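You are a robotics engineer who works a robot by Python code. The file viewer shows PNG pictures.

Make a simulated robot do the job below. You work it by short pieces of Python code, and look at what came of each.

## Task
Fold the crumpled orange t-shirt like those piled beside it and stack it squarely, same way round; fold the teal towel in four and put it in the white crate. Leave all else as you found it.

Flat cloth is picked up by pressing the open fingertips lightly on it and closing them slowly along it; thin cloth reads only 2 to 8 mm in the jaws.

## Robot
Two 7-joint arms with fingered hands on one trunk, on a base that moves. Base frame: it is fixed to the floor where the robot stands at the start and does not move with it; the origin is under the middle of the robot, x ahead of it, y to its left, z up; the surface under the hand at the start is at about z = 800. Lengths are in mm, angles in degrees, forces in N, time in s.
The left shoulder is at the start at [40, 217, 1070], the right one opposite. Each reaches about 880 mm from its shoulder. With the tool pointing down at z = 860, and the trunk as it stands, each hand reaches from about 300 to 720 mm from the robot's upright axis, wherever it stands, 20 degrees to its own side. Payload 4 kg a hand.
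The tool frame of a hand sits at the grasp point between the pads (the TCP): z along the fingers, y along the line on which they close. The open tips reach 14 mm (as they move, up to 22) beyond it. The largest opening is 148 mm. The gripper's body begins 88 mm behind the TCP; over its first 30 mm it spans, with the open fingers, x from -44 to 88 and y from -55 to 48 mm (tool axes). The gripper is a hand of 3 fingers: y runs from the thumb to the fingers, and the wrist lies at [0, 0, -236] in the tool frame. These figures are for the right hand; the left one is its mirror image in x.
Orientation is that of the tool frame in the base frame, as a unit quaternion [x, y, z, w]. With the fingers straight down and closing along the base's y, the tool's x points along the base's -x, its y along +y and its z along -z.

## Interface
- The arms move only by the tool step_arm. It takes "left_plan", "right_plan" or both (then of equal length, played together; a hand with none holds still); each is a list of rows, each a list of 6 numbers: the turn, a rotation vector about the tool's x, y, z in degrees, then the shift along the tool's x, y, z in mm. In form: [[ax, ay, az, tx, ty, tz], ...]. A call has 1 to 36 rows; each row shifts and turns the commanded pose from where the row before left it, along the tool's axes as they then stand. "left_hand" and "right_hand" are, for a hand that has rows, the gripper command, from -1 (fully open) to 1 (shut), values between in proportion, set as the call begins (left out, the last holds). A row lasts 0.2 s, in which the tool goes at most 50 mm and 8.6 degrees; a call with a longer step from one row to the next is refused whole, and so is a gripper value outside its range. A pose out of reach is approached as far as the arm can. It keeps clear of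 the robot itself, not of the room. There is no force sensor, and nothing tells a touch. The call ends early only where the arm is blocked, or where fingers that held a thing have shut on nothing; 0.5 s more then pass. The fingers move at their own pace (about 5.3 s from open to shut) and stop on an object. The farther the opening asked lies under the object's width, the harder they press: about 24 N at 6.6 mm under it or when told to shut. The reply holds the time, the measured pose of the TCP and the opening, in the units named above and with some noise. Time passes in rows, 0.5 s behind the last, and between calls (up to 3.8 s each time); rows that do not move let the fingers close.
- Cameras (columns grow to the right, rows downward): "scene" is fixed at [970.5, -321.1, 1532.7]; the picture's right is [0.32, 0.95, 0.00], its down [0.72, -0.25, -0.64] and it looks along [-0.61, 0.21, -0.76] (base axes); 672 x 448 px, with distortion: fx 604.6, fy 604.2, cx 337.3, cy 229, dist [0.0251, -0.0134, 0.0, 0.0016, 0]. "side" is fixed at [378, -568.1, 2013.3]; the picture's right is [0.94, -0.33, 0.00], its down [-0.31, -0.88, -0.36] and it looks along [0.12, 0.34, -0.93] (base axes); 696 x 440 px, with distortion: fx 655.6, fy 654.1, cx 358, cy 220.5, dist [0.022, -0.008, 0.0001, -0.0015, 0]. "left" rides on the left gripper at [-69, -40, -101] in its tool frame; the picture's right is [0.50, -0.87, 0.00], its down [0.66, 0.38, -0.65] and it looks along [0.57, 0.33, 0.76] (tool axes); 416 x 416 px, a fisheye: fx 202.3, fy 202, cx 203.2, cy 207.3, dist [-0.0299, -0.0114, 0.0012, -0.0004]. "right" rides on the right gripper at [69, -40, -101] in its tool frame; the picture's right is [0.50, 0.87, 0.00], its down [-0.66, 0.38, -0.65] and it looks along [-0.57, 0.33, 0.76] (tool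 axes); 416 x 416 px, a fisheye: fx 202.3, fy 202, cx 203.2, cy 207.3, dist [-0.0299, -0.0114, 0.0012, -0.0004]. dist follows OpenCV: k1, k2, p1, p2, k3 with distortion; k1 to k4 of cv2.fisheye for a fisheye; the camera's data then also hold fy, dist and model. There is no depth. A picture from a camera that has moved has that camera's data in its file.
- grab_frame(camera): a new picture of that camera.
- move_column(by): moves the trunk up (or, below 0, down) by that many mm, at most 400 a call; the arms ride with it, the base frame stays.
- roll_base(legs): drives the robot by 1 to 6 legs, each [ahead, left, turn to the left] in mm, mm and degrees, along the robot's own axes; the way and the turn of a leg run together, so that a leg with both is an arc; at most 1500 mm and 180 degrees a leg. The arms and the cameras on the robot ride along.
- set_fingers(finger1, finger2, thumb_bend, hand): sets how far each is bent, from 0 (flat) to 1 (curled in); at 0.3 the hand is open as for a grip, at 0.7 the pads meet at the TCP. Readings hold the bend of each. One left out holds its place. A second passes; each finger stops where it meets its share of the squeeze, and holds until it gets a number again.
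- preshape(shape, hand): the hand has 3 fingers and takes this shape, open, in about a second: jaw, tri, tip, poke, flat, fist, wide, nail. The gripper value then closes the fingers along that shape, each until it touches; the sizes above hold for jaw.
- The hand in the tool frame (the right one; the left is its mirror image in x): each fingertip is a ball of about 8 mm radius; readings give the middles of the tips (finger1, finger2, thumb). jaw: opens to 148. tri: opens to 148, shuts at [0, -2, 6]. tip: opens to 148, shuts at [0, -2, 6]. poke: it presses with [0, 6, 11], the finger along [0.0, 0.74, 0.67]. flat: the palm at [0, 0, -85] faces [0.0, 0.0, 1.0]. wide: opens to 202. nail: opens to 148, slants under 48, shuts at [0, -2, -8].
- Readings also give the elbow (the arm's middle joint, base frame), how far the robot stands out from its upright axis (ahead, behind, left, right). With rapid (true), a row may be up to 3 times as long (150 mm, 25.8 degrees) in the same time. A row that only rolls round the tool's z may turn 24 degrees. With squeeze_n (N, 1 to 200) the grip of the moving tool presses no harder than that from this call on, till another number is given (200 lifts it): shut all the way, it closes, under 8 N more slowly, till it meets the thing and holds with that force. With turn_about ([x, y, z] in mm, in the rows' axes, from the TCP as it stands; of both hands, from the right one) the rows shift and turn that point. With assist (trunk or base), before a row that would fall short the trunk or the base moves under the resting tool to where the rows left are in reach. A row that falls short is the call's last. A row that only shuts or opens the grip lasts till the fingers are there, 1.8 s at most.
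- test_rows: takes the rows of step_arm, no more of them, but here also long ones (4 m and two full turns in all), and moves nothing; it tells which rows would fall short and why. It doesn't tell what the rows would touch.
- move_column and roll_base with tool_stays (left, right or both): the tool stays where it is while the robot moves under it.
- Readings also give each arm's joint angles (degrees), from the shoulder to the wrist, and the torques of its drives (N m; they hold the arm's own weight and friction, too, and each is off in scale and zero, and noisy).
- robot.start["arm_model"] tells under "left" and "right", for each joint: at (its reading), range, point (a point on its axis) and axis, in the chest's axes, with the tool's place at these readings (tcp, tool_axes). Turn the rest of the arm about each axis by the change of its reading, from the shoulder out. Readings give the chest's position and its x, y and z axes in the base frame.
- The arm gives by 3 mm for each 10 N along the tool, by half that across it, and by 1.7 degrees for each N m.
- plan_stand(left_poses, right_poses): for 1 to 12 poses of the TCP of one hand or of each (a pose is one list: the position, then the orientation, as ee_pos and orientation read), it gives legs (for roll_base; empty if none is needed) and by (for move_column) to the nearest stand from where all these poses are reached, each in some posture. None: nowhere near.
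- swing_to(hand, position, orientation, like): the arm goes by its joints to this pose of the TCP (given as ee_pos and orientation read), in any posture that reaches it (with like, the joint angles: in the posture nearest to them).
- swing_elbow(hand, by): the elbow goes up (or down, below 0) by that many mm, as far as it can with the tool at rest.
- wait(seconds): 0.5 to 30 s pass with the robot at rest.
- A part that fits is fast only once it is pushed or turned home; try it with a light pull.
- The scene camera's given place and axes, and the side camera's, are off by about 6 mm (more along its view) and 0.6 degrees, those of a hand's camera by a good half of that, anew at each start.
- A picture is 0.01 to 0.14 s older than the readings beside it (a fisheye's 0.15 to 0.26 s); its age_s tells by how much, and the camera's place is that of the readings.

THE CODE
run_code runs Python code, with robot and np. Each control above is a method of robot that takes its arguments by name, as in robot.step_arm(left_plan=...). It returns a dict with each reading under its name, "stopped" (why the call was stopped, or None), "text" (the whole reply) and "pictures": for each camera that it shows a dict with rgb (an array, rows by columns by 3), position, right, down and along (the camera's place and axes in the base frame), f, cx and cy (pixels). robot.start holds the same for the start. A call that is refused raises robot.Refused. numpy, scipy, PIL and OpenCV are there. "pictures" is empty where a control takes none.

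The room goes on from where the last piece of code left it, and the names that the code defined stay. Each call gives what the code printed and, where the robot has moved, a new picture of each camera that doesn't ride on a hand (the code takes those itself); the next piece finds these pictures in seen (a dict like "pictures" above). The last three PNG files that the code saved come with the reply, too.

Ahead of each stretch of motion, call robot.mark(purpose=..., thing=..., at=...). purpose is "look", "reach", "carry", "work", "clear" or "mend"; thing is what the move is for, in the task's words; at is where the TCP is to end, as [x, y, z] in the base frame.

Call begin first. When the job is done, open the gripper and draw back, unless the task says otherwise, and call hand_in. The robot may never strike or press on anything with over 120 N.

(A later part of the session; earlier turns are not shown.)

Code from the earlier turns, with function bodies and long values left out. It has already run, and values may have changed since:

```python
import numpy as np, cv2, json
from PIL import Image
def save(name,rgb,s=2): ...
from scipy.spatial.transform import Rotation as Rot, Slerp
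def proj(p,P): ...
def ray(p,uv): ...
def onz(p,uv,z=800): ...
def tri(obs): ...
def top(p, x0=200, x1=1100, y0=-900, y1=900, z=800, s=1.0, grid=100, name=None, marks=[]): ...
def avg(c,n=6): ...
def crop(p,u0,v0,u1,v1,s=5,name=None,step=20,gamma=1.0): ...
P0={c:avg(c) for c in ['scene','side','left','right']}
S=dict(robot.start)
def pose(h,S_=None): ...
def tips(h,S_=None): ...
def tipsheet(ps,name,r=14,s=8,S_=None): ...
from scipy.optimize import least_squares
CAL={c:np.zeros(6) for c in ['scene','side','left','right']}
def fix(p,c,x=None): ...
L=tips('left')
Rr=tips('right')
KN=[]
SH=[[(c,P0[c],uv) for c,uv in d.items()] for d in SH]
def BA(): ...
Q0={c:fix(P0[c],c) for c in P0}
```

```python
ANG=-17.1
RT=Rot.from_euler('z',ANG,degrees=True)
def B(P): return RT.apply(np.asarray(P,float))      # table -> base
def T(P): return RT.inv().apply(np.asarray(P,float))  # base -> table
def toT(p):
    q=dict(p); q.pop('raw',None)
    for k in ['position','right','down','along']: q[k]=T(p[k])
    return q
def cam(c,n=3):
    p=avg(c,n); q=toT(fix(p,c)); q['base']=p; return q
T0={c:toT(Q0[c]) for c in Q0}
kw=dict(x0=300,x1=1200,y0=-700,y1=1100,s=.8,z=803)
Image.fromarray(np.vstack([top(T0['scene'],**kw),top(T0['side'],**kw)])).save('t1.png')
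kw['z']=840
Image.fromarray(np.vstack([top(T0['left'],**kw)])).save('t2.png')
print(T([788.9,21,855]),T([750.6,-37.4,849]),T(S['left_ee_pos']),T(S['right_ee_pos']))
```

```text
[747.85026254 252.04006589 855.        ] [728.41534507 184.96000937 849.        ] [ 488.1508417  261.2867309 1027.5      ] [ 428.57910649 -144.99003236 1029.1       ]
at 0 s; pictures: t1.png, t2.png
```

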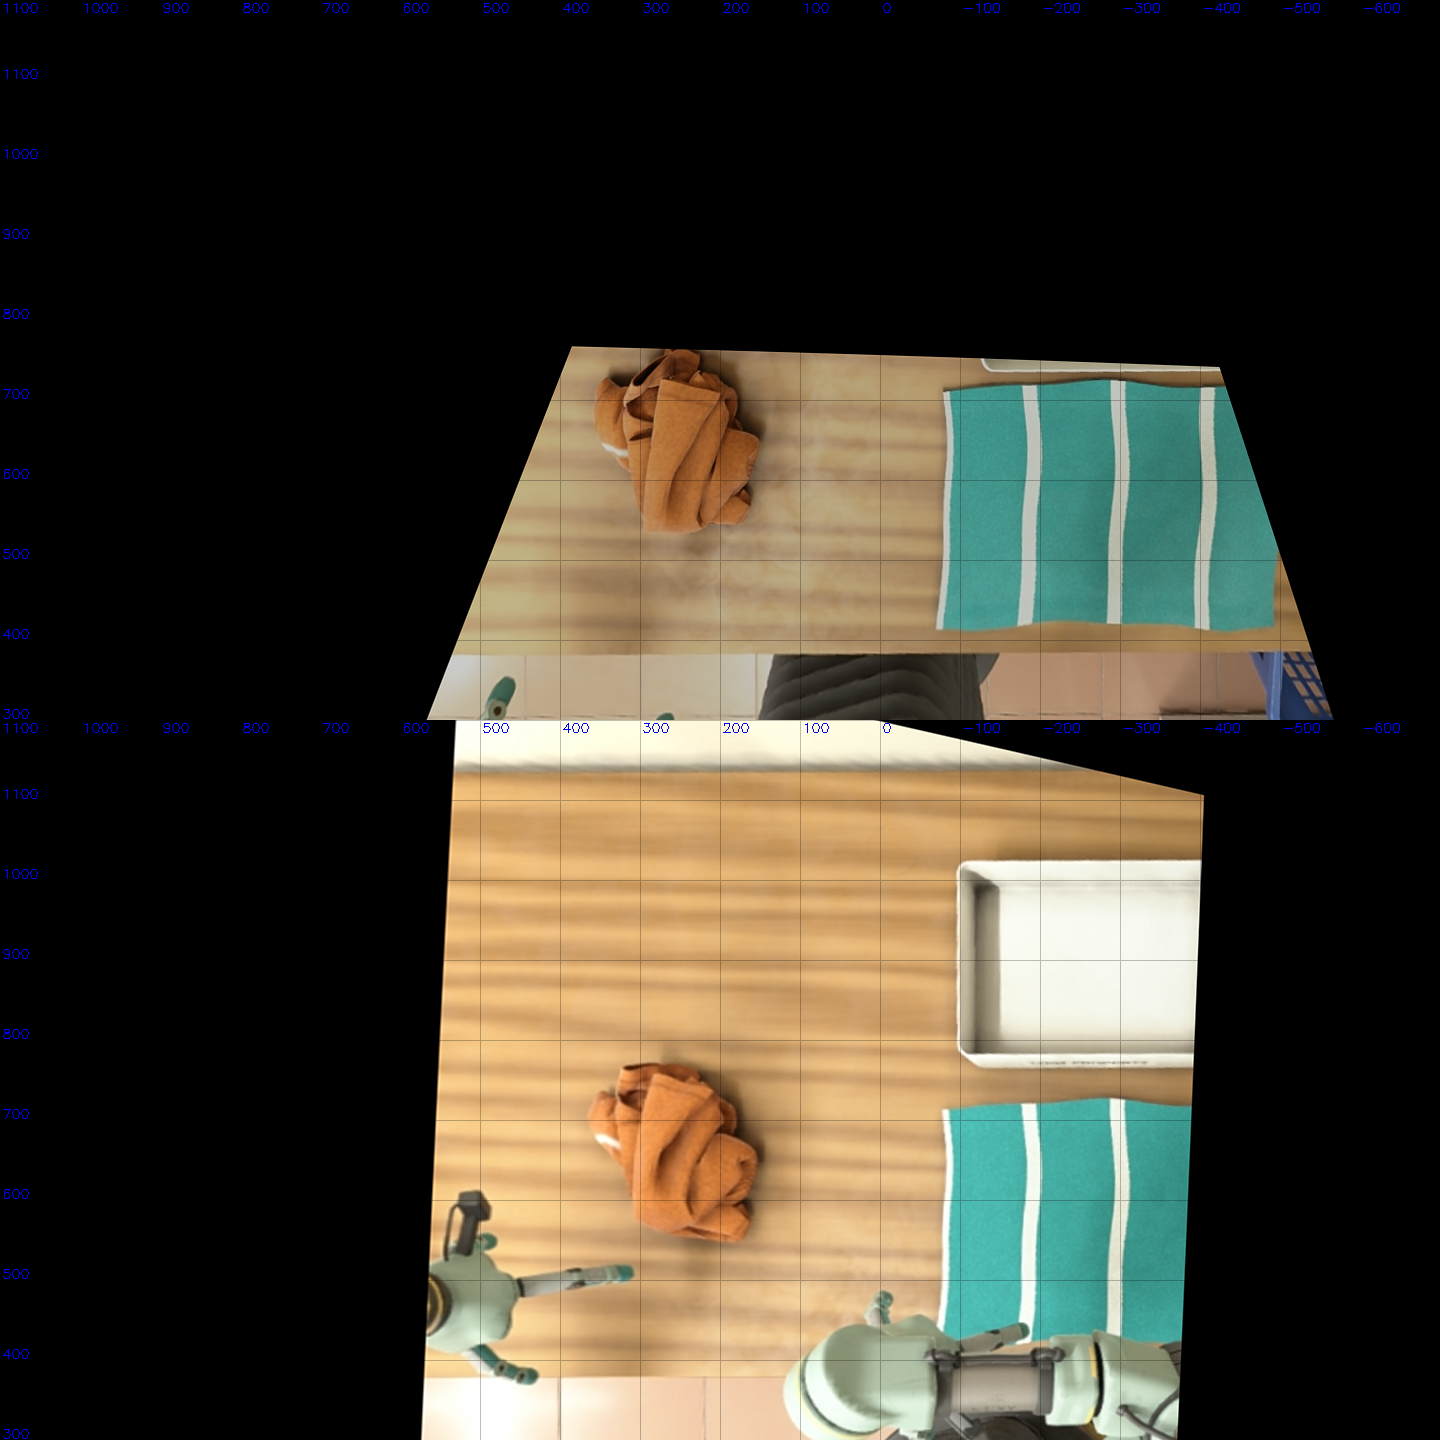

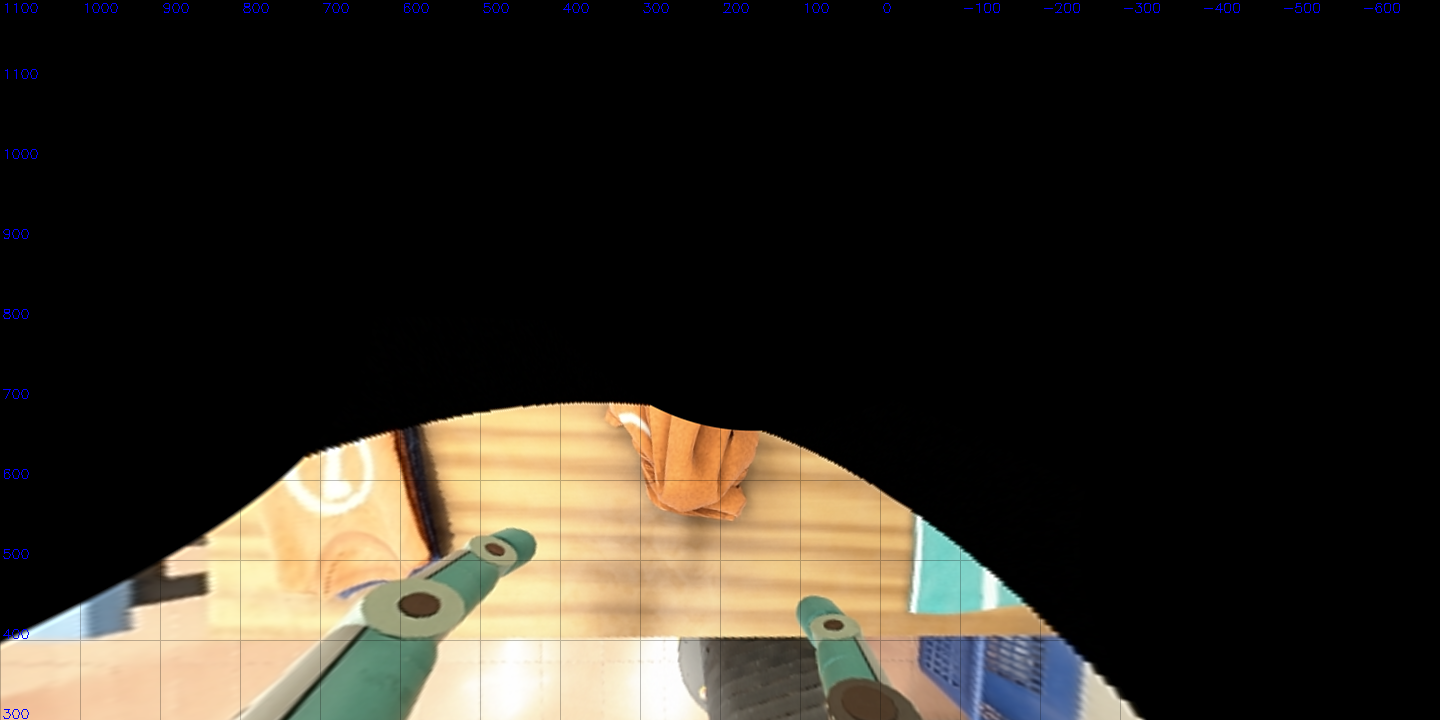

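```python
def upd(r):
    for k,v in r.items():
        if k not in('pictures',): S[k]=v
    return r
def tp(h):
    p,R=pose(h); return T(p),RT.inv()*R
def ttips(h): return T(tips(h))
def base_T():
    x,y,a=S['robot x, y, heading']; p=T([x,y,0]); return np.array([p[0],p[1],a-ANG])
def status():
    print('t',S['time'],'stopped',S['stopped'],'base',base_T().round(1),'chest z',S['chest position'][2])
    for h in['left','right']:
        p,R=tp(h); M=R.as_matrix()
        print(h,p.round(1),'z',M[:,2].round(2),'y',M[:,1].round(2),'w',S[h+'_gripper_width'],'q',np.round(S[h+'_joint angles']).astype(int).tolist(),'elb',T(S[h+'_elbow']).round())
def leg_to(u,v,a=0):
    b=base_T(); d=np.array([u-b[0],v-b[1],0]); da=a-b[2]
    d=Rot.from_euler('z',-(b[2]+da/2),degrees=True).apply(d)
    k=1/np.sinc(da/360)
    return [float(d[0]*k),float(d[1]*k),float(da)]
def mark(purpose,thing,at): robot.mark(purpose=purpose,thing=thing,at=[float(x) for x in B(at)])
lg=leg_to(80,235,0); print(lg)
mark('reach','orange t-shirt',[748,252,860])
r=upd(robot.roll_base(legs=[lg])); print(r['text']); status()
T1={c:cam(c) for c in ['scene','side','left','right']}
save('l.png',T1['left']['rgb'],2.5); save('r.png',T1['right']['rgb'],2)
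top(T1['left'],350,850,450,1000,z=840,s=2,grid=50,name='t.png');
```

```text
[116.28143552935583, 221.0185228663038, -16.900000000000002]
time: 2.4
left_ee_pos: [701.7, 155.4, 1027.1]
left_orientation: [0.143, 0.99, 0.0, -0.001]
left_gripper_width: 147.9
left_shape: jaw
left_bend: [0.3, 0.3, 0.3]
left_fingertips: [[-70.8, 41.2, 5.4], [71.0, 41.2, 5.7], [-0.1, -81.8, 5.3]]
left_joint angles: [116.1, 20.5, -98.5, 75.9, -107.2, 119.4, -75.5]
left_joint torques: [18.92, -1.64, 5.26, -1.5, 0.28, 0.03, 0.09]
left_elbow: [583.0, 408.0, 1221.0]
right_ee_pos: [427.7, -150.5, 1029.4]
right_orientation: [0.141, 0.99, -0.001, -0.002]
right_gripper_width: 147.9
right_shape: jaw
right_bend: [0.3, 0.3, 0.3]
right_fingertips: [[71.3, 41.6, 6.5], [-70.6, 41.0, 6.4], [0.0, -82.1, 5.9]]
right_joint angles: [110.2, 54.7, -74.9, 120.0, -118.9, 142.9, 105.5]
right_joint torques: [9.78, -1.48, 4.15, -1.43, 0.09, 0.07, 0.0]
right_elbow: [256.0, -344.0, 1158.0]
trunk travel left (down, up): [-239.0, 266.0]
robot x, y, heading: [143.9, 209.6, -16.5]
stands out: [640.0, 280.0, 390.0, 570.0]
chest position: [154.4, 204.6, 1068.9]
chest axes: [[0.9592, -0.2826, -0.0049], [0.2826, 0.9592, 0.0001], [0.0047, -0.0015, 1.0]]
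t 2.4 stopped None base [ 75.9 242.6   0.6] chest z 1068.9
left [ 625.   354.9 1027.1] z [-0. -0. -1.] y [-0.01  1.   -0.  ] w 147.9 q [116, 20, -98, 76, -107, 119, -76] elb [ 437.  561. 1221.]
right [ 453.   -18.1 1029.4] z [-0. -0. -1.] y [-0.02  1.   -0.  ] w 147.9 q [110, 55, -75, 120, -119, 143, 106] elb [ 346. -254. 1158.]
at 2 s; pictures: scene, side, l.png, r.png, t.png
```

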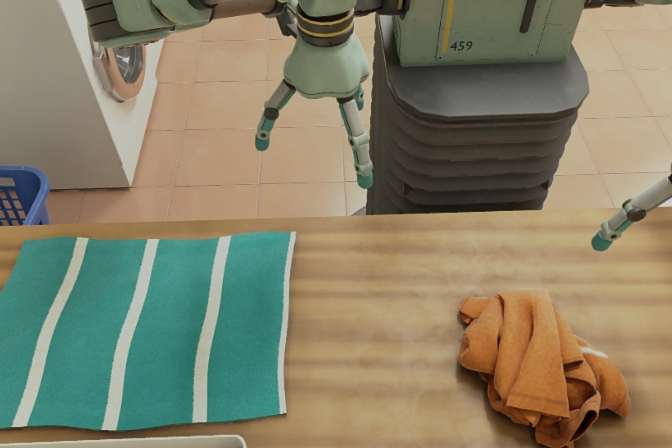

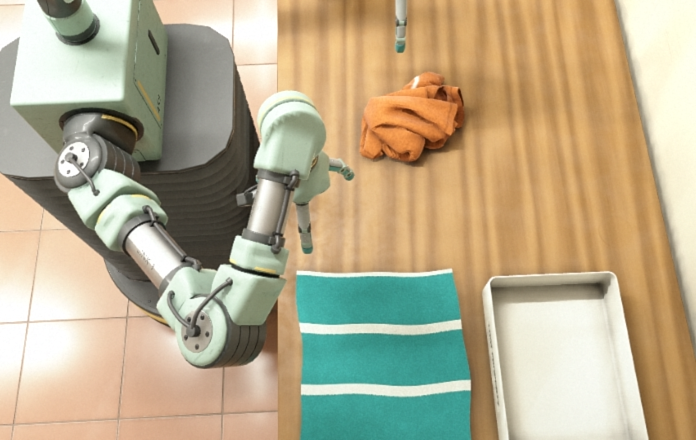

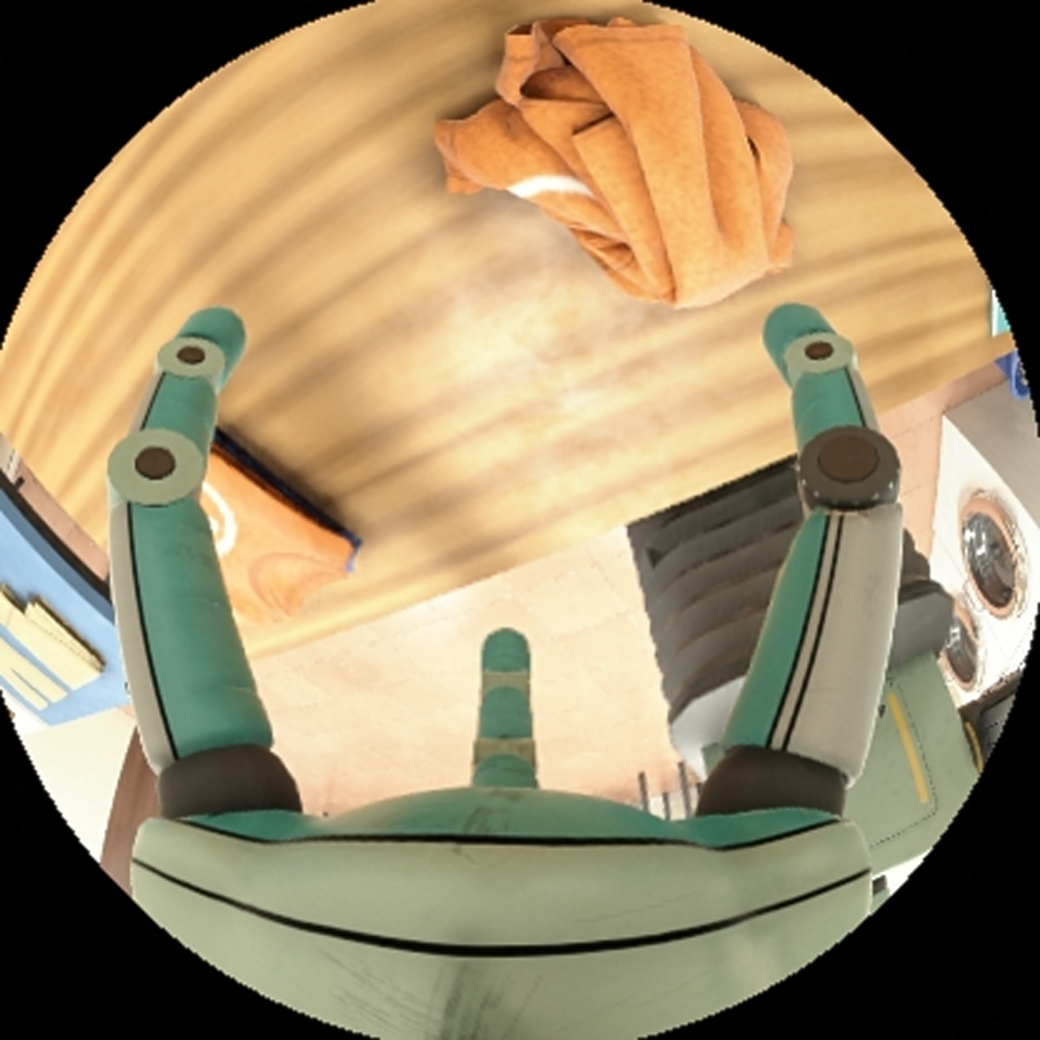

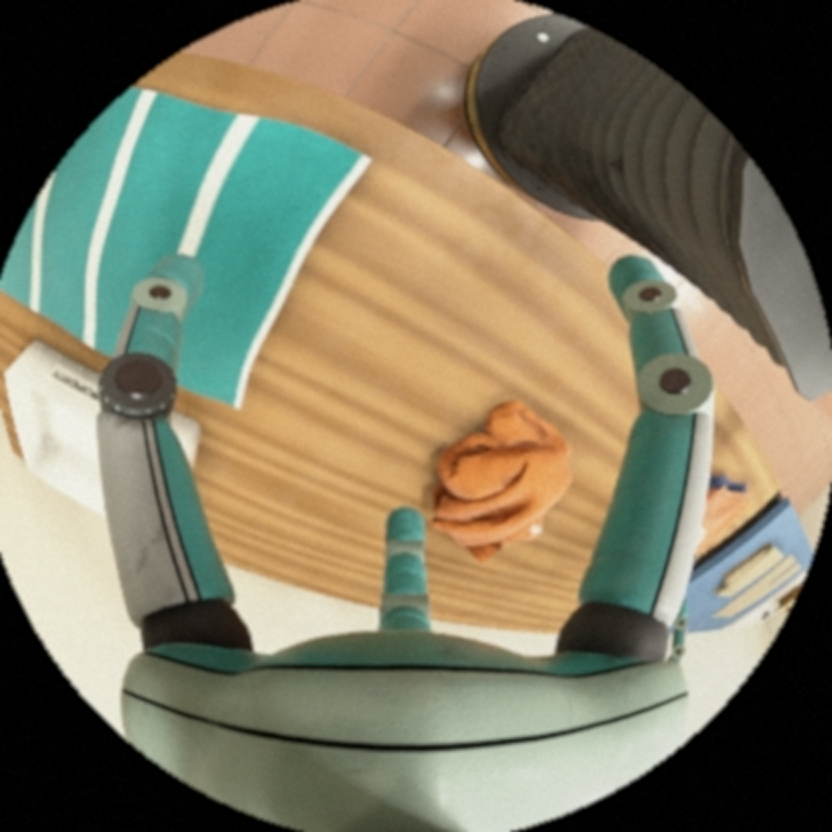

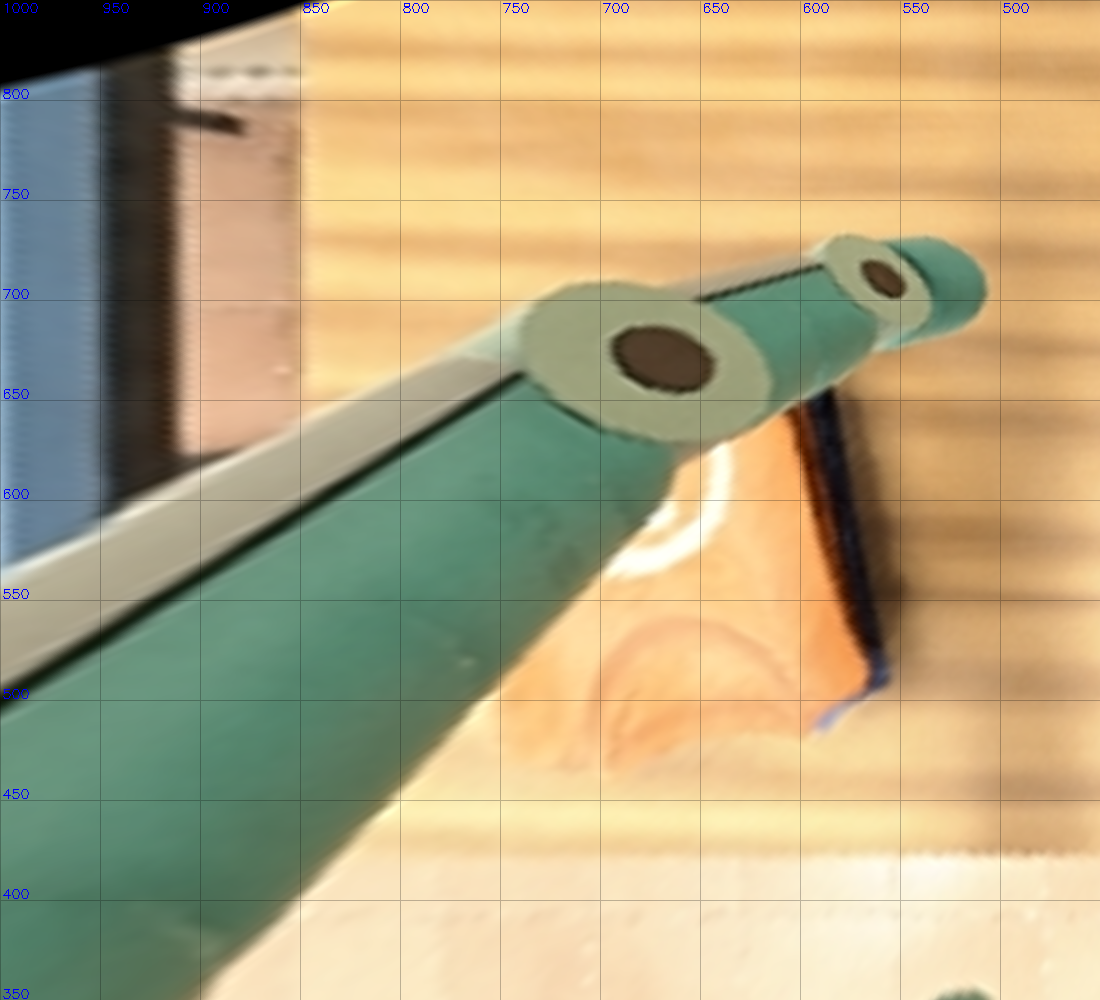

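```python
def view(p,target,fov=40,N=900,up=(1,0,0),name=None,gamma=1.0,marks=[]):
    d=np.array(target,float)-p['position']; d/=np.linalg.norm(d)
    r=np.cross(d,up); r/=np.linalg.norm(r); dn=np.cross(d,r)
    f=N/2/np.tan(np.radians(fov/2))
    a,b=np.meshgrid((np.arange(N)-N/2)/f,(np.arange(N)-N/2)/f)
    P=p['position']+100*(d+a[...,None]*r+b[...,None]*dn)
    uv=proj(p,P).astype(np.float32)
    im=cv2.remap(p['rgb'],uv[...,0],uv[...,1],cv2.INTER_LANCZOS4)
    if gamma!=1: im=(255*(im/255.)**gamma).astype(np.uint8)
    q=dict(position=p['position'],right=r,down=dn,along=d,f=f,fy=f,cx=N/2,cy=N/2,dist=np.zeros(5),model='radial',rgb=im.copy())
    for m in marks:
        w=proj(q,m); cv2.circle(im,(int(w[0]),int(w[1])),5,(0,0,255),1)
    for k in range(100,N,100):
        cv2.line(im,(k,0),(k,8),(0,0,255),1);cv2.putText(im,str(k),(k+2,18),0,.4,(0,0,255),1)
        cv2.line(im,(0,k),(8,k),(0,0,255),1);cv2.putText(im,str(k),(10,k+4),0,.4,(0,0,255),1)
    if name: Image.fromarray(im).save(name)
    q['im']=im
    return q
T1['left']=cam('left',8)
v1=view(T1['left'],[670,260,840],fov=50,name='a.png',gamma=1.8,marks=[[747.9,252,855],[728.4,185,849]])
v2=view(T1['right'],[670,260,840],fov=35,up=(0,0,1),name='b.png',gamma=1.2,marks=[[747.9,252,855],[728.4,185,849]])
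```

```text
at 2 s; pictures: a.png, b.png
```

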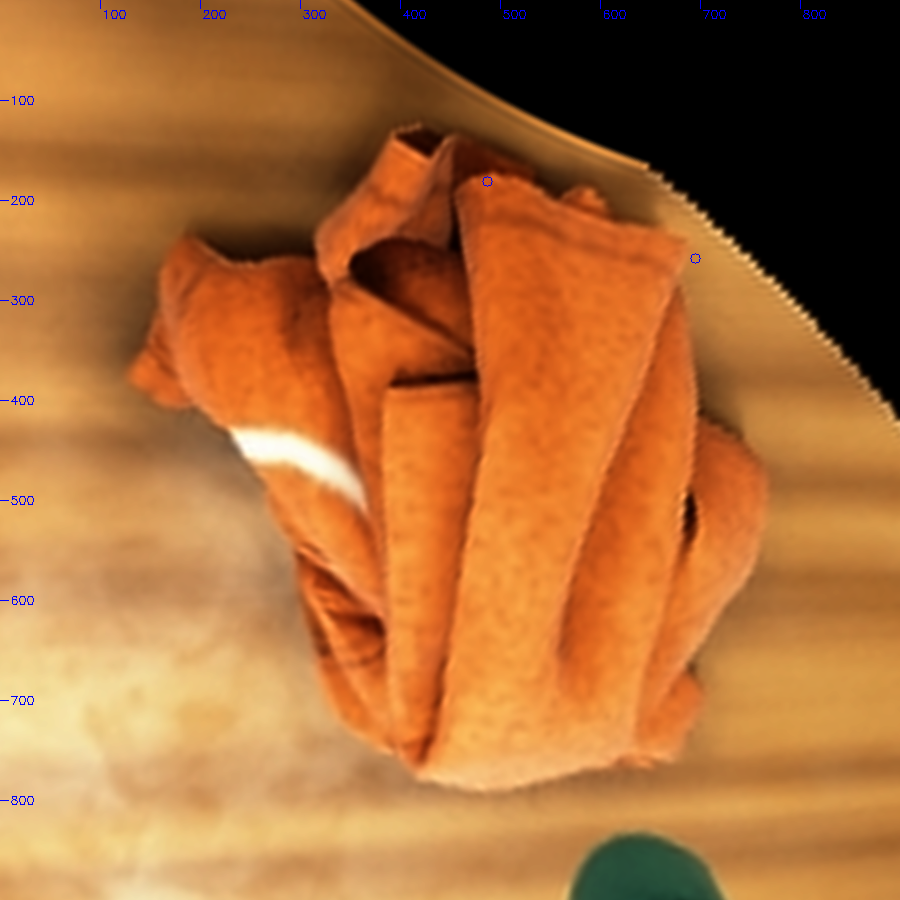

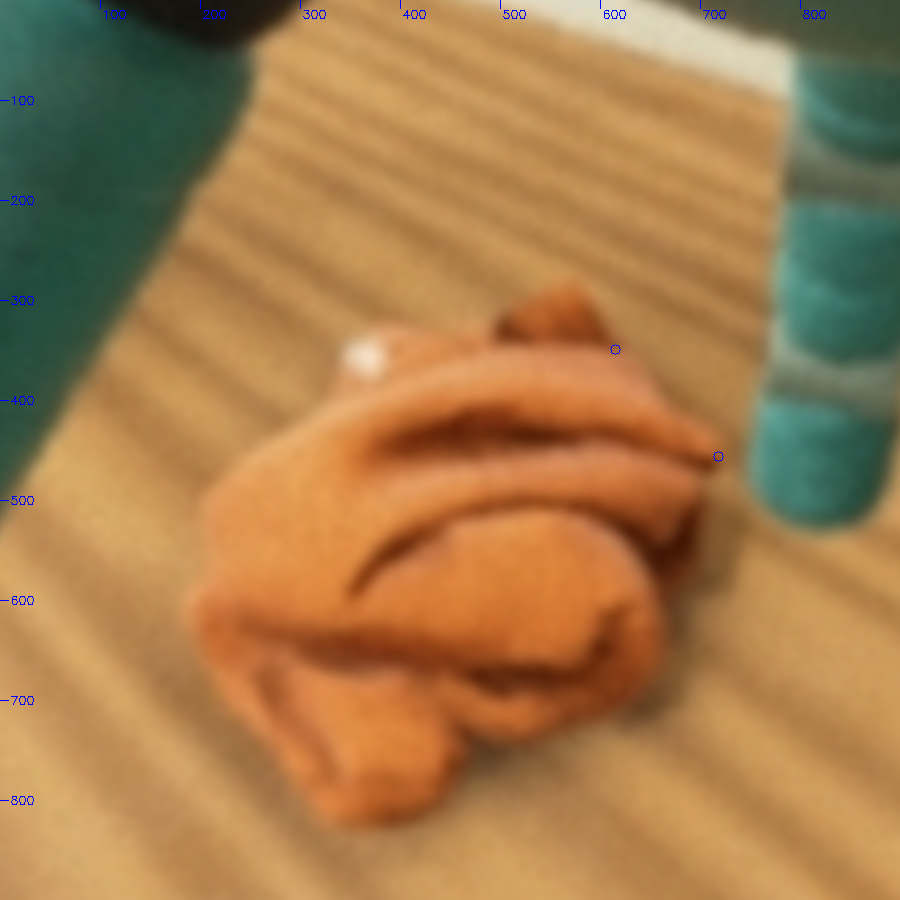

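```python
from scipy.interpolate import PchipInterpolator
R0=Rot.from_quat([0,1,0,0])
def down(yaw=0,tu=0,tv=0):
    # tool down, turned by yaw about z, then tilted so the fingers point tu degrees ahead and tv degrees to the left
    return Rot.from_rotvec(np.radians([tv,-tu,0]))*Rot.from_euler('z',yaw,degrees=True)*R0
def frame(z,y):
    z=np.array(z,float);z/=np.linalg.norm(z);y=np.array(y,float);y-=z*(y@z);y/=np.linalg.norm(y)
    return Rot.from_matrix(np.stack([np.cross(y,z),y,z],1))
CMD={h:tp(h) for h in['left','right']}
def sync():
    for h in CMD: CMD[h]=tp(h)
def gval(w): return float(np.clip(1-2*w/148,-1,1))
def torows(h,poses,start=None):
    p,R=start or CMD[h]; rows=[]
    for q,Q in poses:
        rows.append([float(x) for x in np.r_[np.degrees((R.inv()*Q).as_rotvec()),R.inv().apply(np.asarray(q,float)-p)]]); p,R=np.asarray(q,float),Q
    return rows
def plan(ways,speed=40,rot=7,n=None,ease=True):
    # ways: {hand:[(p,R or None),...]} with equal counts; smooth curves through them
    W={}
    for h,w in ways.items():
        P=[CMD[h][0]];Rs=[CMD[h][1]]
        for p,R in w: P.append(np.asarray(p,float)); Rs.append(R if R is not None else Rs[-1])
        W[h]=(np.array(P),Rs)
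    m=len(P)-1
    seg=np.array([max(max(np.linalg.norm(P[i+1]-P[i])/speed,np.degrees((Rs[i].inv()*Rs[i+1]).magnitude())/rot,1e-3) for P,Rs in W.values()) for i in range(m)])
    t=np.r_[0,np.cumsum(seg)]
    N=n or int(np.ceil(t[-1]))+(1 if ease else 0)
    while True:
        w=np.ones(N)
        if ease and N>=3: w[0]=w[-1]=.5
        s=np.cumsum(w)/w.sum()*t[-1]; s=np.minimum(s,t[-1])
        out={}
        for h,(P,Rs) in W.items():
            pp=PchipInterpolator(t,P)(s) if m>1 else P[0]+np.outer(s/t[-1],P[1]-P[0])
            rr=Slerp(t,Rot.concatenate(Rs))(s)
            out[h]=[(pp[i],rr[i]) for i in range(N)]
        ok=all(np.linalg.norm(r[:3])<8.5 and np.linalg.norm(r[3:])<49.5 for h in out for r in torows(h,out[h]))
        if ok: return out
        N+=1
def test(out):
    N=len(next(iter(out.values())))
    idx=list(range(N)) if N<=36 else sorted(set(np.linspace(0,N-1,36).round().astype(int)))
    r=robot.test_rows(**{h+'_plan':torows(h,[out[h][i] for i in idx]) for h in out}); print(N,'rows:',r['text']); return r
def play(out,lw=None,rw=None,quiet=False,**kw):
    N=len(next(iter(out.values()))); k=int(np.ceil(N/36)); cuts=np.linspace(0,N,k+1).round().astype(int)
    for a,b in zip(cuts[:-1],cuts[1:]):
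        args={h+'_plan':torows(h,out[h][a:b]) for h in out}
        if lw is not None: args['left_hand']=gval(lw)
        if rw is not None: args['right_hand']=gval(rw)
        r=upd(robot.step_arm(**args,**kw))
        for h in out: CMD[h]=(np.array(out[h][b-1][0],float),out[h][b-1][1])
        if r['stopped']:
            print('STOPPED',r['stopped'],r['text']); sync(); break
    if not quiet:
        status()
        for h in out: print(h,'err',(tp(h)[0]-CMD[h][0]).round(1),np.degrees((CMD[h][1].inv()*tp(h)[1]).magnitude()).round(1))
    return r
def hold(hs,n): return {h:[CMD[h]]*n for h in hs}
G1=np.array([722,196,848.]); RG1=down(-12,8,35)
pre=G1-80*RG1.as_matrix()[:,2]
RH=frame([.5,.8,-.3],[0,0,1])
test(plan({'right':[(pre,RG1),(G1,RG1),([660,190,1100],down(-12,20,45)),([620,170,1400],RH)]}))
test(plan({'left':[([590,590,1050],down(0))]}))
```

```text
27 rows: every row is in reach
right fingertips at the last pose, as now bent (base frame): [[608.0, 46.0, 1439.0], [701.0, -62.0, 1439.0], [626.0, -32.0, 1322.0]]
7 rows: every row is in reach
left fingertips at the last pose, as now bent (base frame): [[815.0, 409.0, 1045.0], [679.0, 451.0, 1045.0], [711.0, 313.0, 1045.0]]
at 2 s; pictures: scene, side
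```

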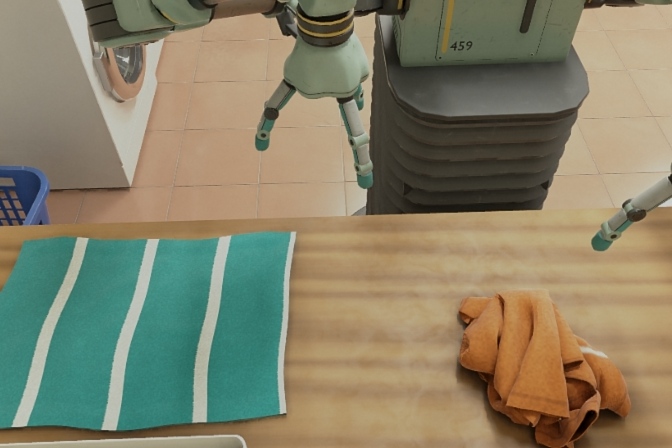

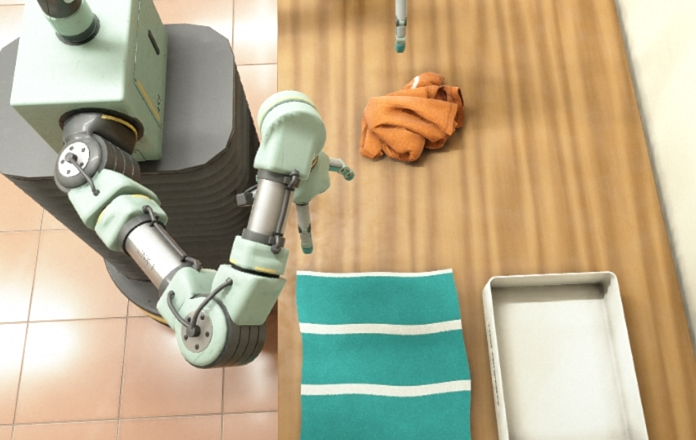

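```python
mark('reach','orange t-shirt',G1)
play(plan({'right':[(pre,RG1)],'left':[([590,590,1050],down(0))]},n=14),rw=50)
print(S['right_fingertips'],S['right_bend'])
T2={c:cam(c,6) for c in ['scene','side','left','right']}; S2=dict(S)
top(T2['left'],400,800,480,880,z=840,s=2.5,grid=50,name='t.png')
save('l.png',(255*(T2['left']['rgb']/255.)**1.6).astype(np.uint8),2.5)
v2=view(T2['right'],[715,200,850],fov=60,up=(0,0,1),name='b.png',marks=[[747.9,252,855],[728.4,185,849]])
```

```text
t 6.5 stopped None base [ 75.9 242.6   0.6] chest z 1068.9
left [ 588.4  590.4 1051.2] z [-0. -0. -1.] y [-0.  1. -0.] w 147.9 q [128, 47, -112, 82, -110, 125, -102] elb [ 337.  707. 1227.]
right [709.9 150.8 915. ] z [ 0.13  0.57 -0.81] y [0.17 0.79 0.59] w 50.6 q [78, 29, -57, 74, -118, 100, 113] elb [ 453. -127. 1014.]
right err [-1.6  0.6  2.2] 0.0
left err [-1.6  0.4  1.2] 0.3
[[28.5, 16.8, 6.0], [-28.4, 17.0, 5.9], [-0.2, -33.2, 6.4]] [0.57, 0.57, 0.56]
at 7 s; pictures: scene, side, t.png, l.png, b.png
```

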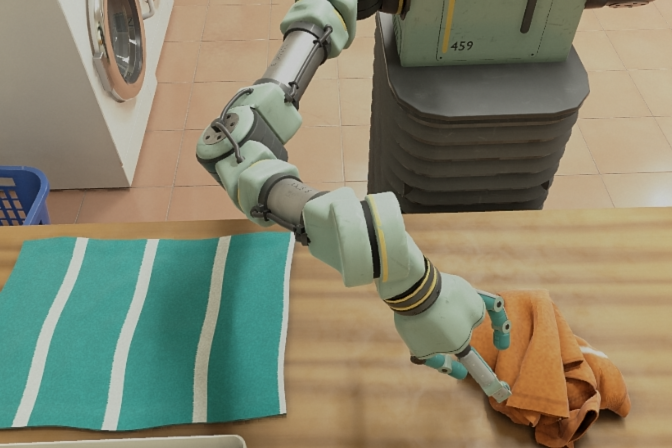

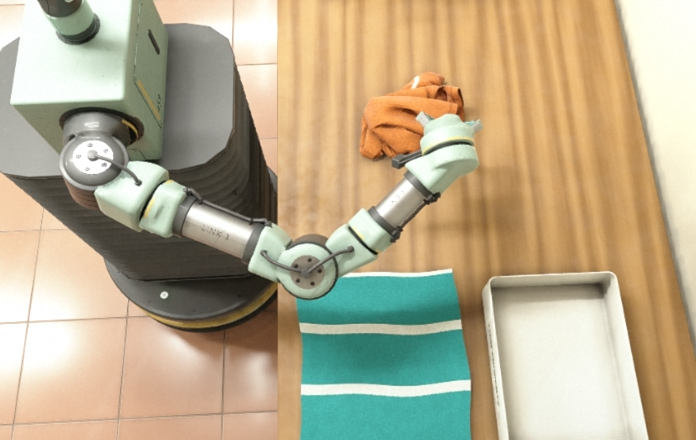

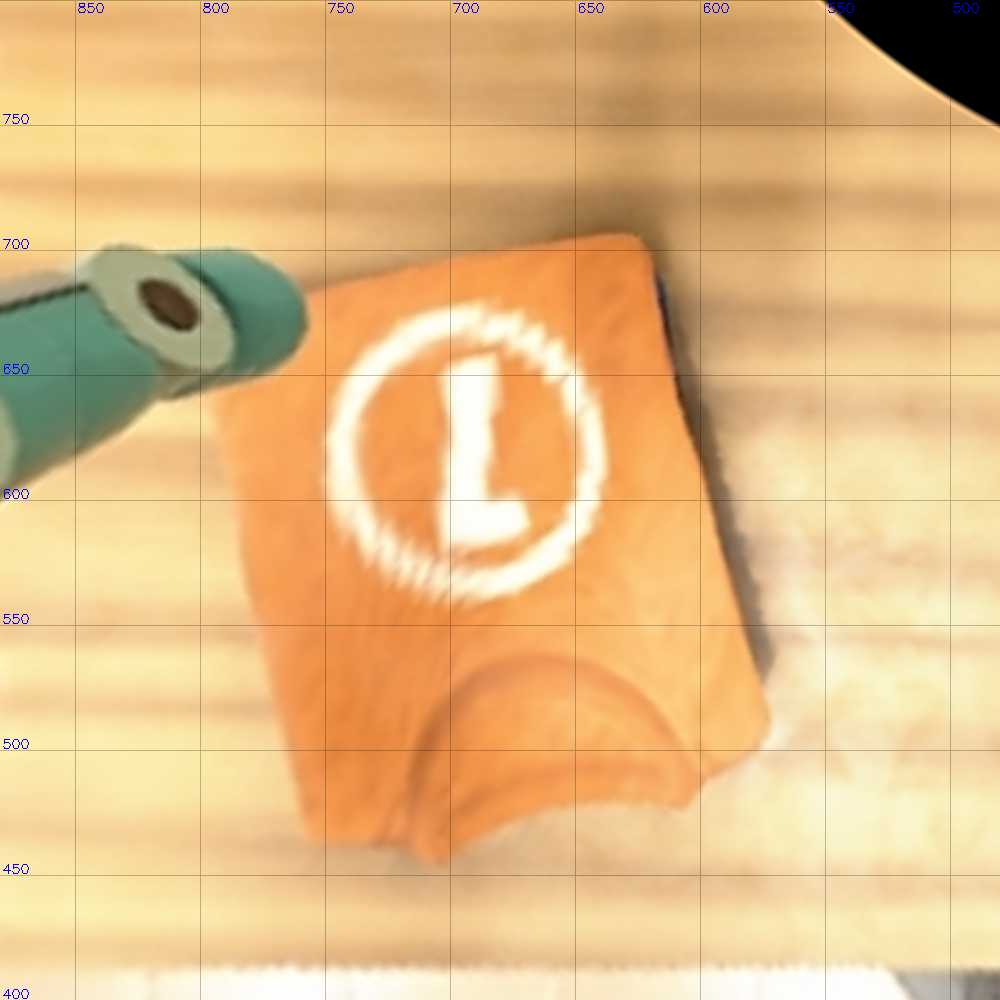

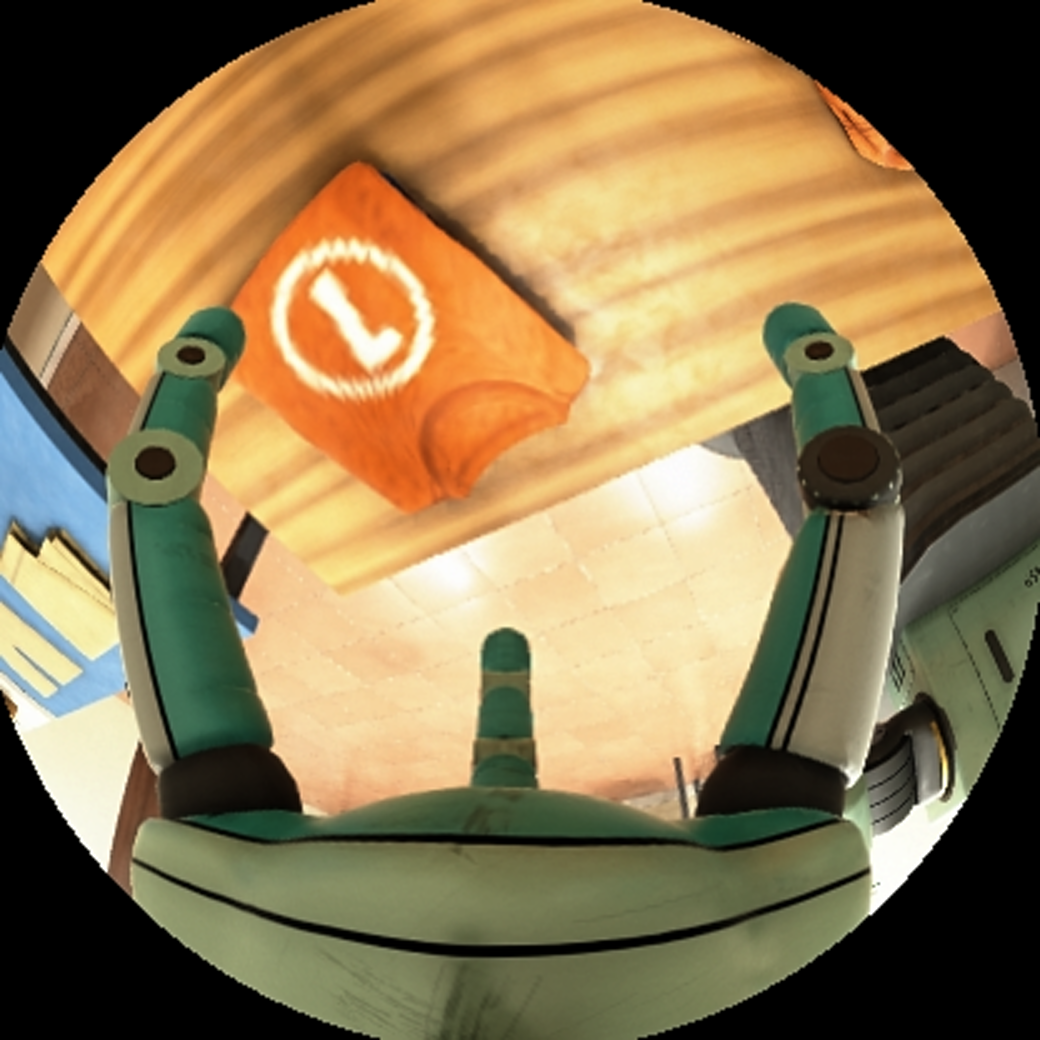

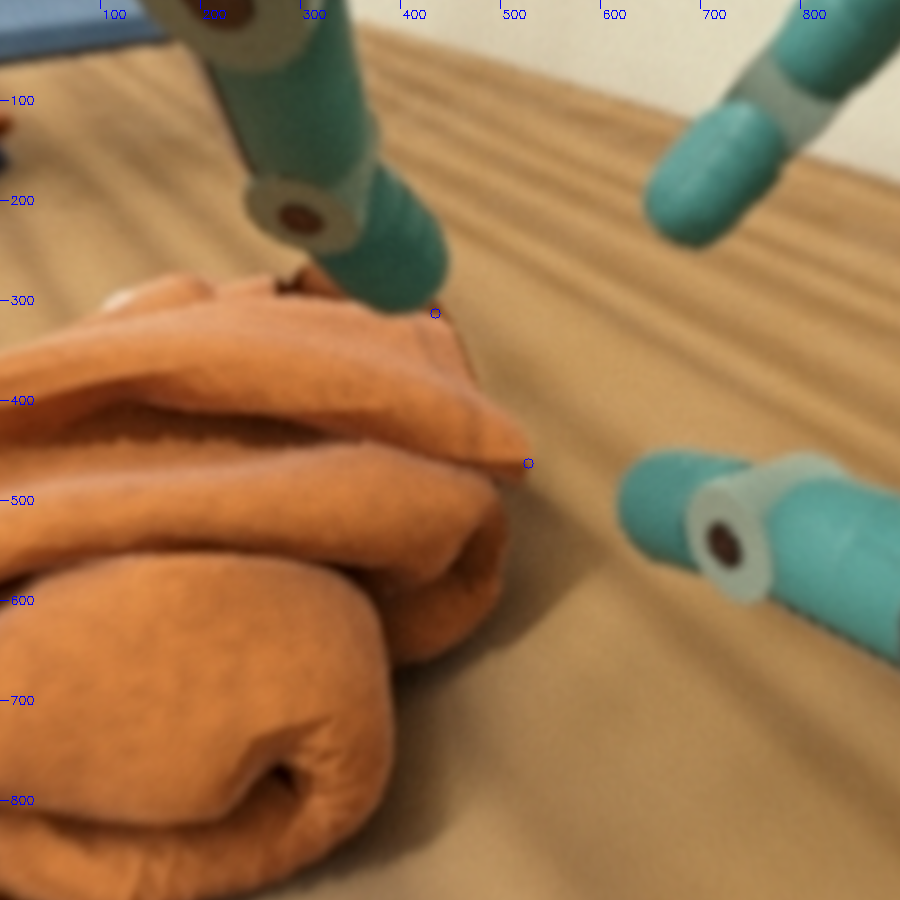

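```python
print('corner',tri([(T0['scene'],(506,405)),(T0['side'],(450,135)),(v1,(686,241)),(v2,(528,462))]))
print('left corner',tri([(T0['scene'],(568.5,417.5)),(T0['side'],(456.8,103.5)),(v1,(470,176))]))
print('stitch r',tri([(T0['scene'],(511,393)),(T0['side'],(445,131)),(v1,(670,275)),(v2,(478,450))]))
print('low pleat',tri([(T0['scene'],(494,386)),(T0['side'],(433,141.5)),(v2,(440,580))]))
print('low pleat2',tri([(T0['scene'],(502,400)),(T0['side'],(442,138)),(v2,(490,500))]))
# epipolar check of the flap edge
ms=[]
for uv in [(400,428),(300,415),(200,403)]:
    for z in [850,860,870,880]: ms.append(onz(v2,uv,z)[0])
view(T1['left'],[690,230,850],fov=30,name='a.png',gamma=1.8,marks=ms)
ims=[]
for z in [835,845,855]:
    ims.append(np.hstack([top(p,440,740,540,840,z=z,s=1.5,grid=50) for p in (T0['left'],T1['left'],T2['left'])]))
Image.fromarray(np.vstack(ims)).save('t.png')
```

```text
corner (array([730.16021591, 186.2443327 , 847.67303742]), [2.4177824139435313, 1.5953601284606103, 4.003641772831453, 0.5470284580784625])
left corner (array([748.35142926, 254.69245034, 851.37659103]), [2.259768330993581, 0.4359167015004667, 2.332277064791301])
stitch r (array([719.06967912, 193.2069184 , 852.99477779]), [3.489001895903124, 1.3510809071365262, 4.166642048705584, 0.5589014170399235])
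low pleat (array([696.30113375, 180.14915   , 831.98042212]), [0.6180785583821976, 0.2912868013452894, 0.8440880450888887])
low pleat2 (array([716.1838664 , 184.74538056, 840.16830053]), [1.7369125801130127, 2.93354305259479, 2.356116643214741])
at 7 s; pictures: a.png, t.png
```

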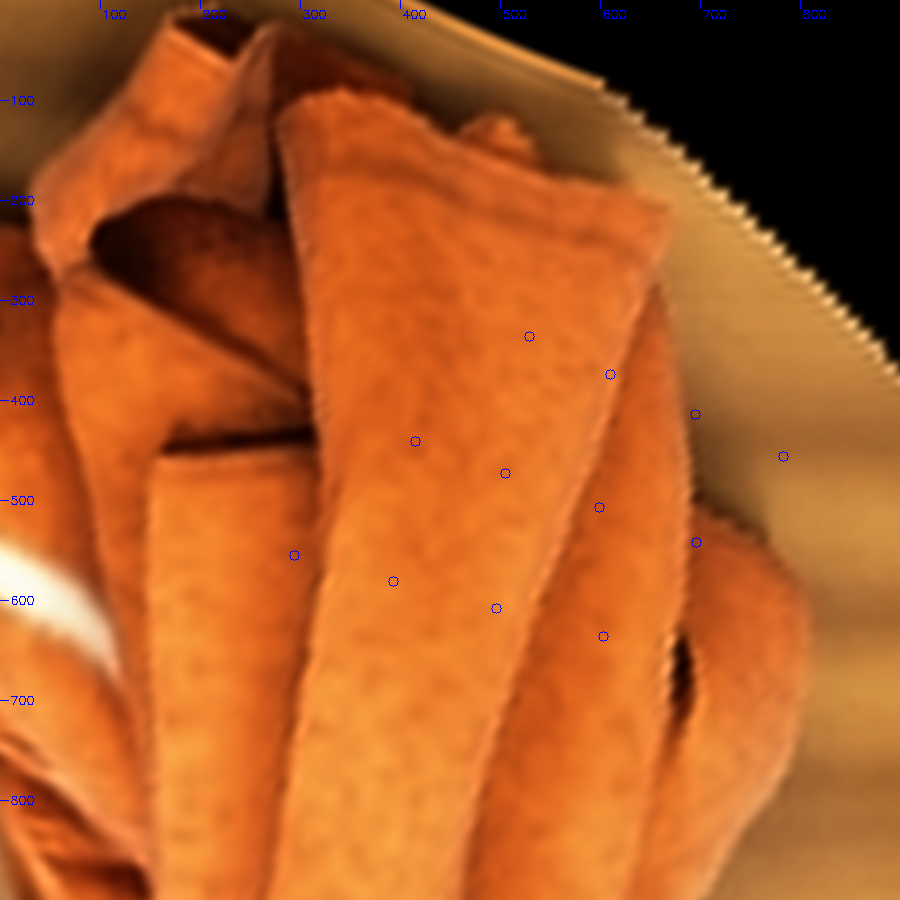

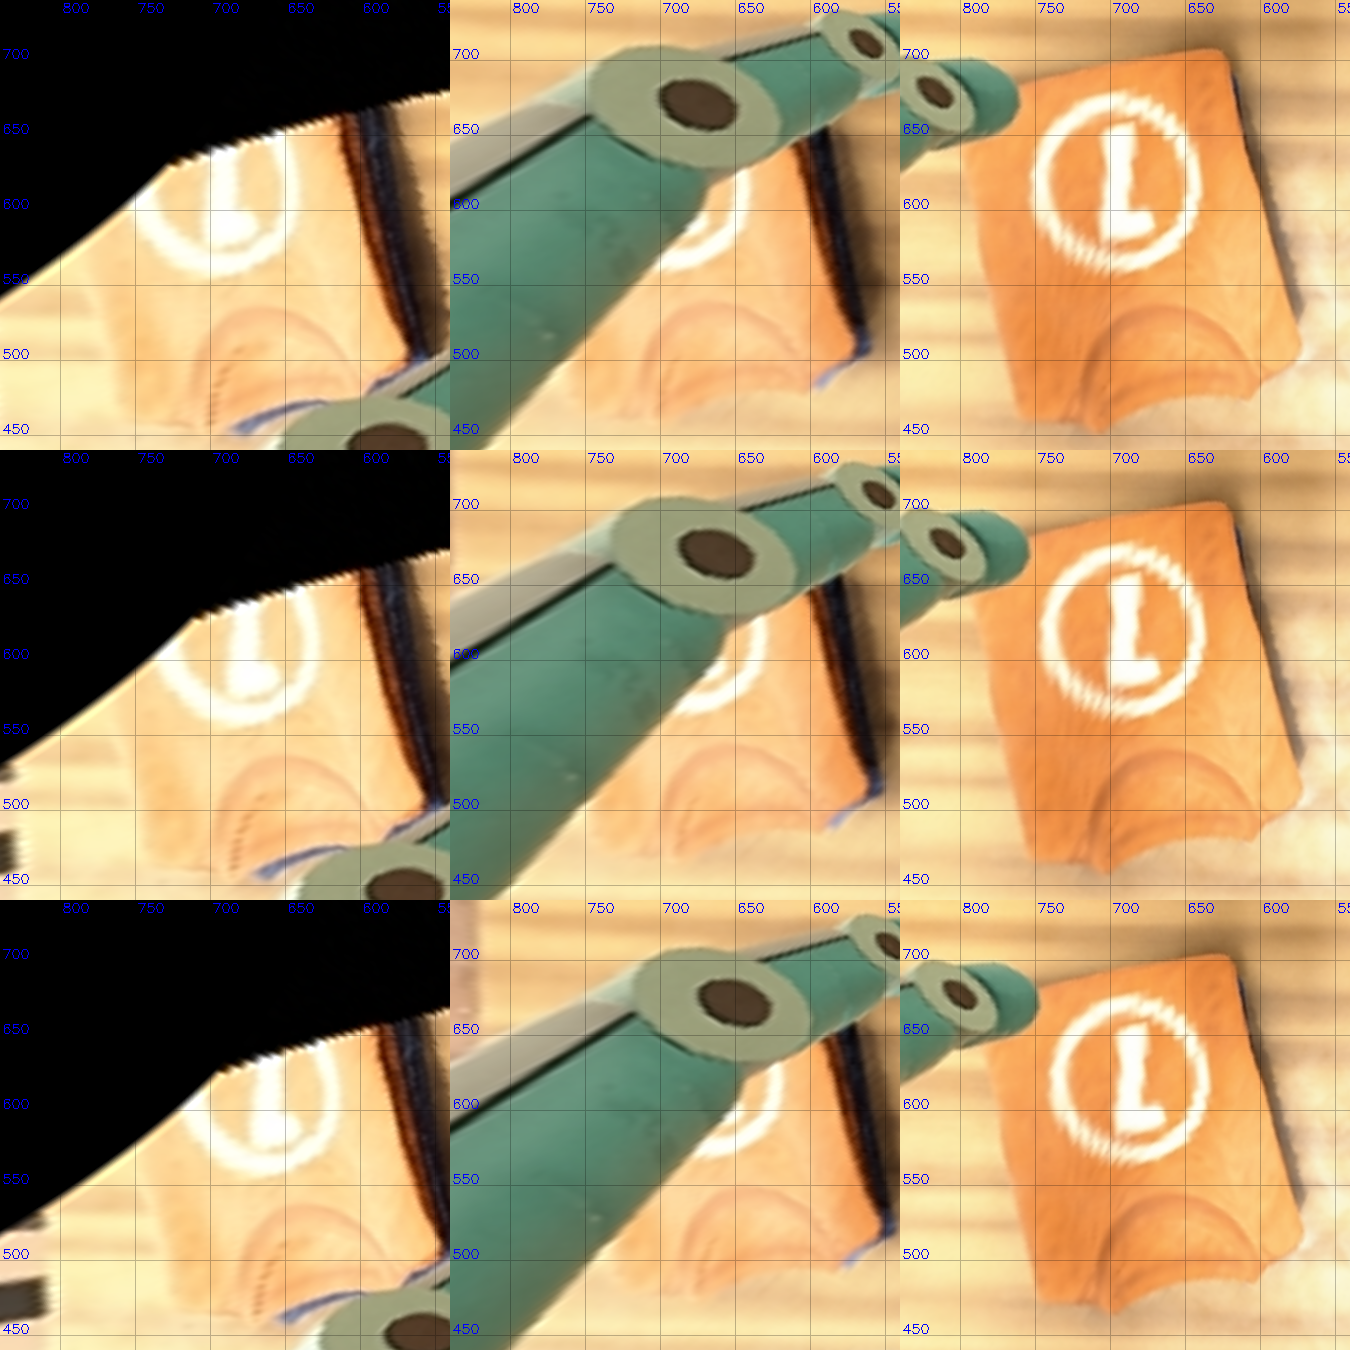

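```python
G1=np.array([729,197,851.])
mark('reach','orange t-shirt',G1)
play(plan({'right':[(G1,RG1)]},speed=22),rw=36)
pa=cam('right',3)
play(hold(['right'],2),rw=0)
print(S['right_fingertips'],S['right_bend'])
pb=cam('right',3)
Image.fromarray(np.hstack([view(p,G1,fov=60,N=700,up=(0,0,1))['im'] for p in(pa,pb)])).save('a.png')
```

```text
t 8.1 stopped None base [ 75.9 242.6   0.6] chest z 1068.9
left [ 588.1  590.3 1051.4] z [-0. -0. -1.] y [-0.  1. -0.] w 147.9 q [128, 47, -112, 82, -110, 125, -102] elb [ 337.  707. 1228.]
right [727.7 198.1 852.9] z [ 0.13  0.57 -0.81] y [0.17 0.79 0.59] w 36.3 q [73, 22, -58, 68, -120, 92, 114] elb [463. -84. 983.]
right err [-1.3  1.1  1.9] 0.0
t 10.7 stopped None base [ 75.9 242.6   0.6] chest z 1068.9
left [ 588.2  590.5 1051.3] z [-0. -0. -1.] y [-0.  1. -0.] w 147.9 q [128, 47, -112, 82, -110, 125, -102] elb [ 337.  707. 1227.]
right [727.9 198.3 852.8] z [ 0.13  0.57 -0.81] y [0.17 0.79 0.59] w 0.0 q [73, 22, -58, 68, -120, 92, 114] elb [463. -84. 983.]
right err [-1.1  1.3  1.8] 0.0
[[4.9, 3.9, 9.1], [-5.1, 4.6, 8.3], [-0.2, -5.4, 6.9]] [0.7, 0.7, 0.7]
at 11 s; pictures: scene, side, a.png
```

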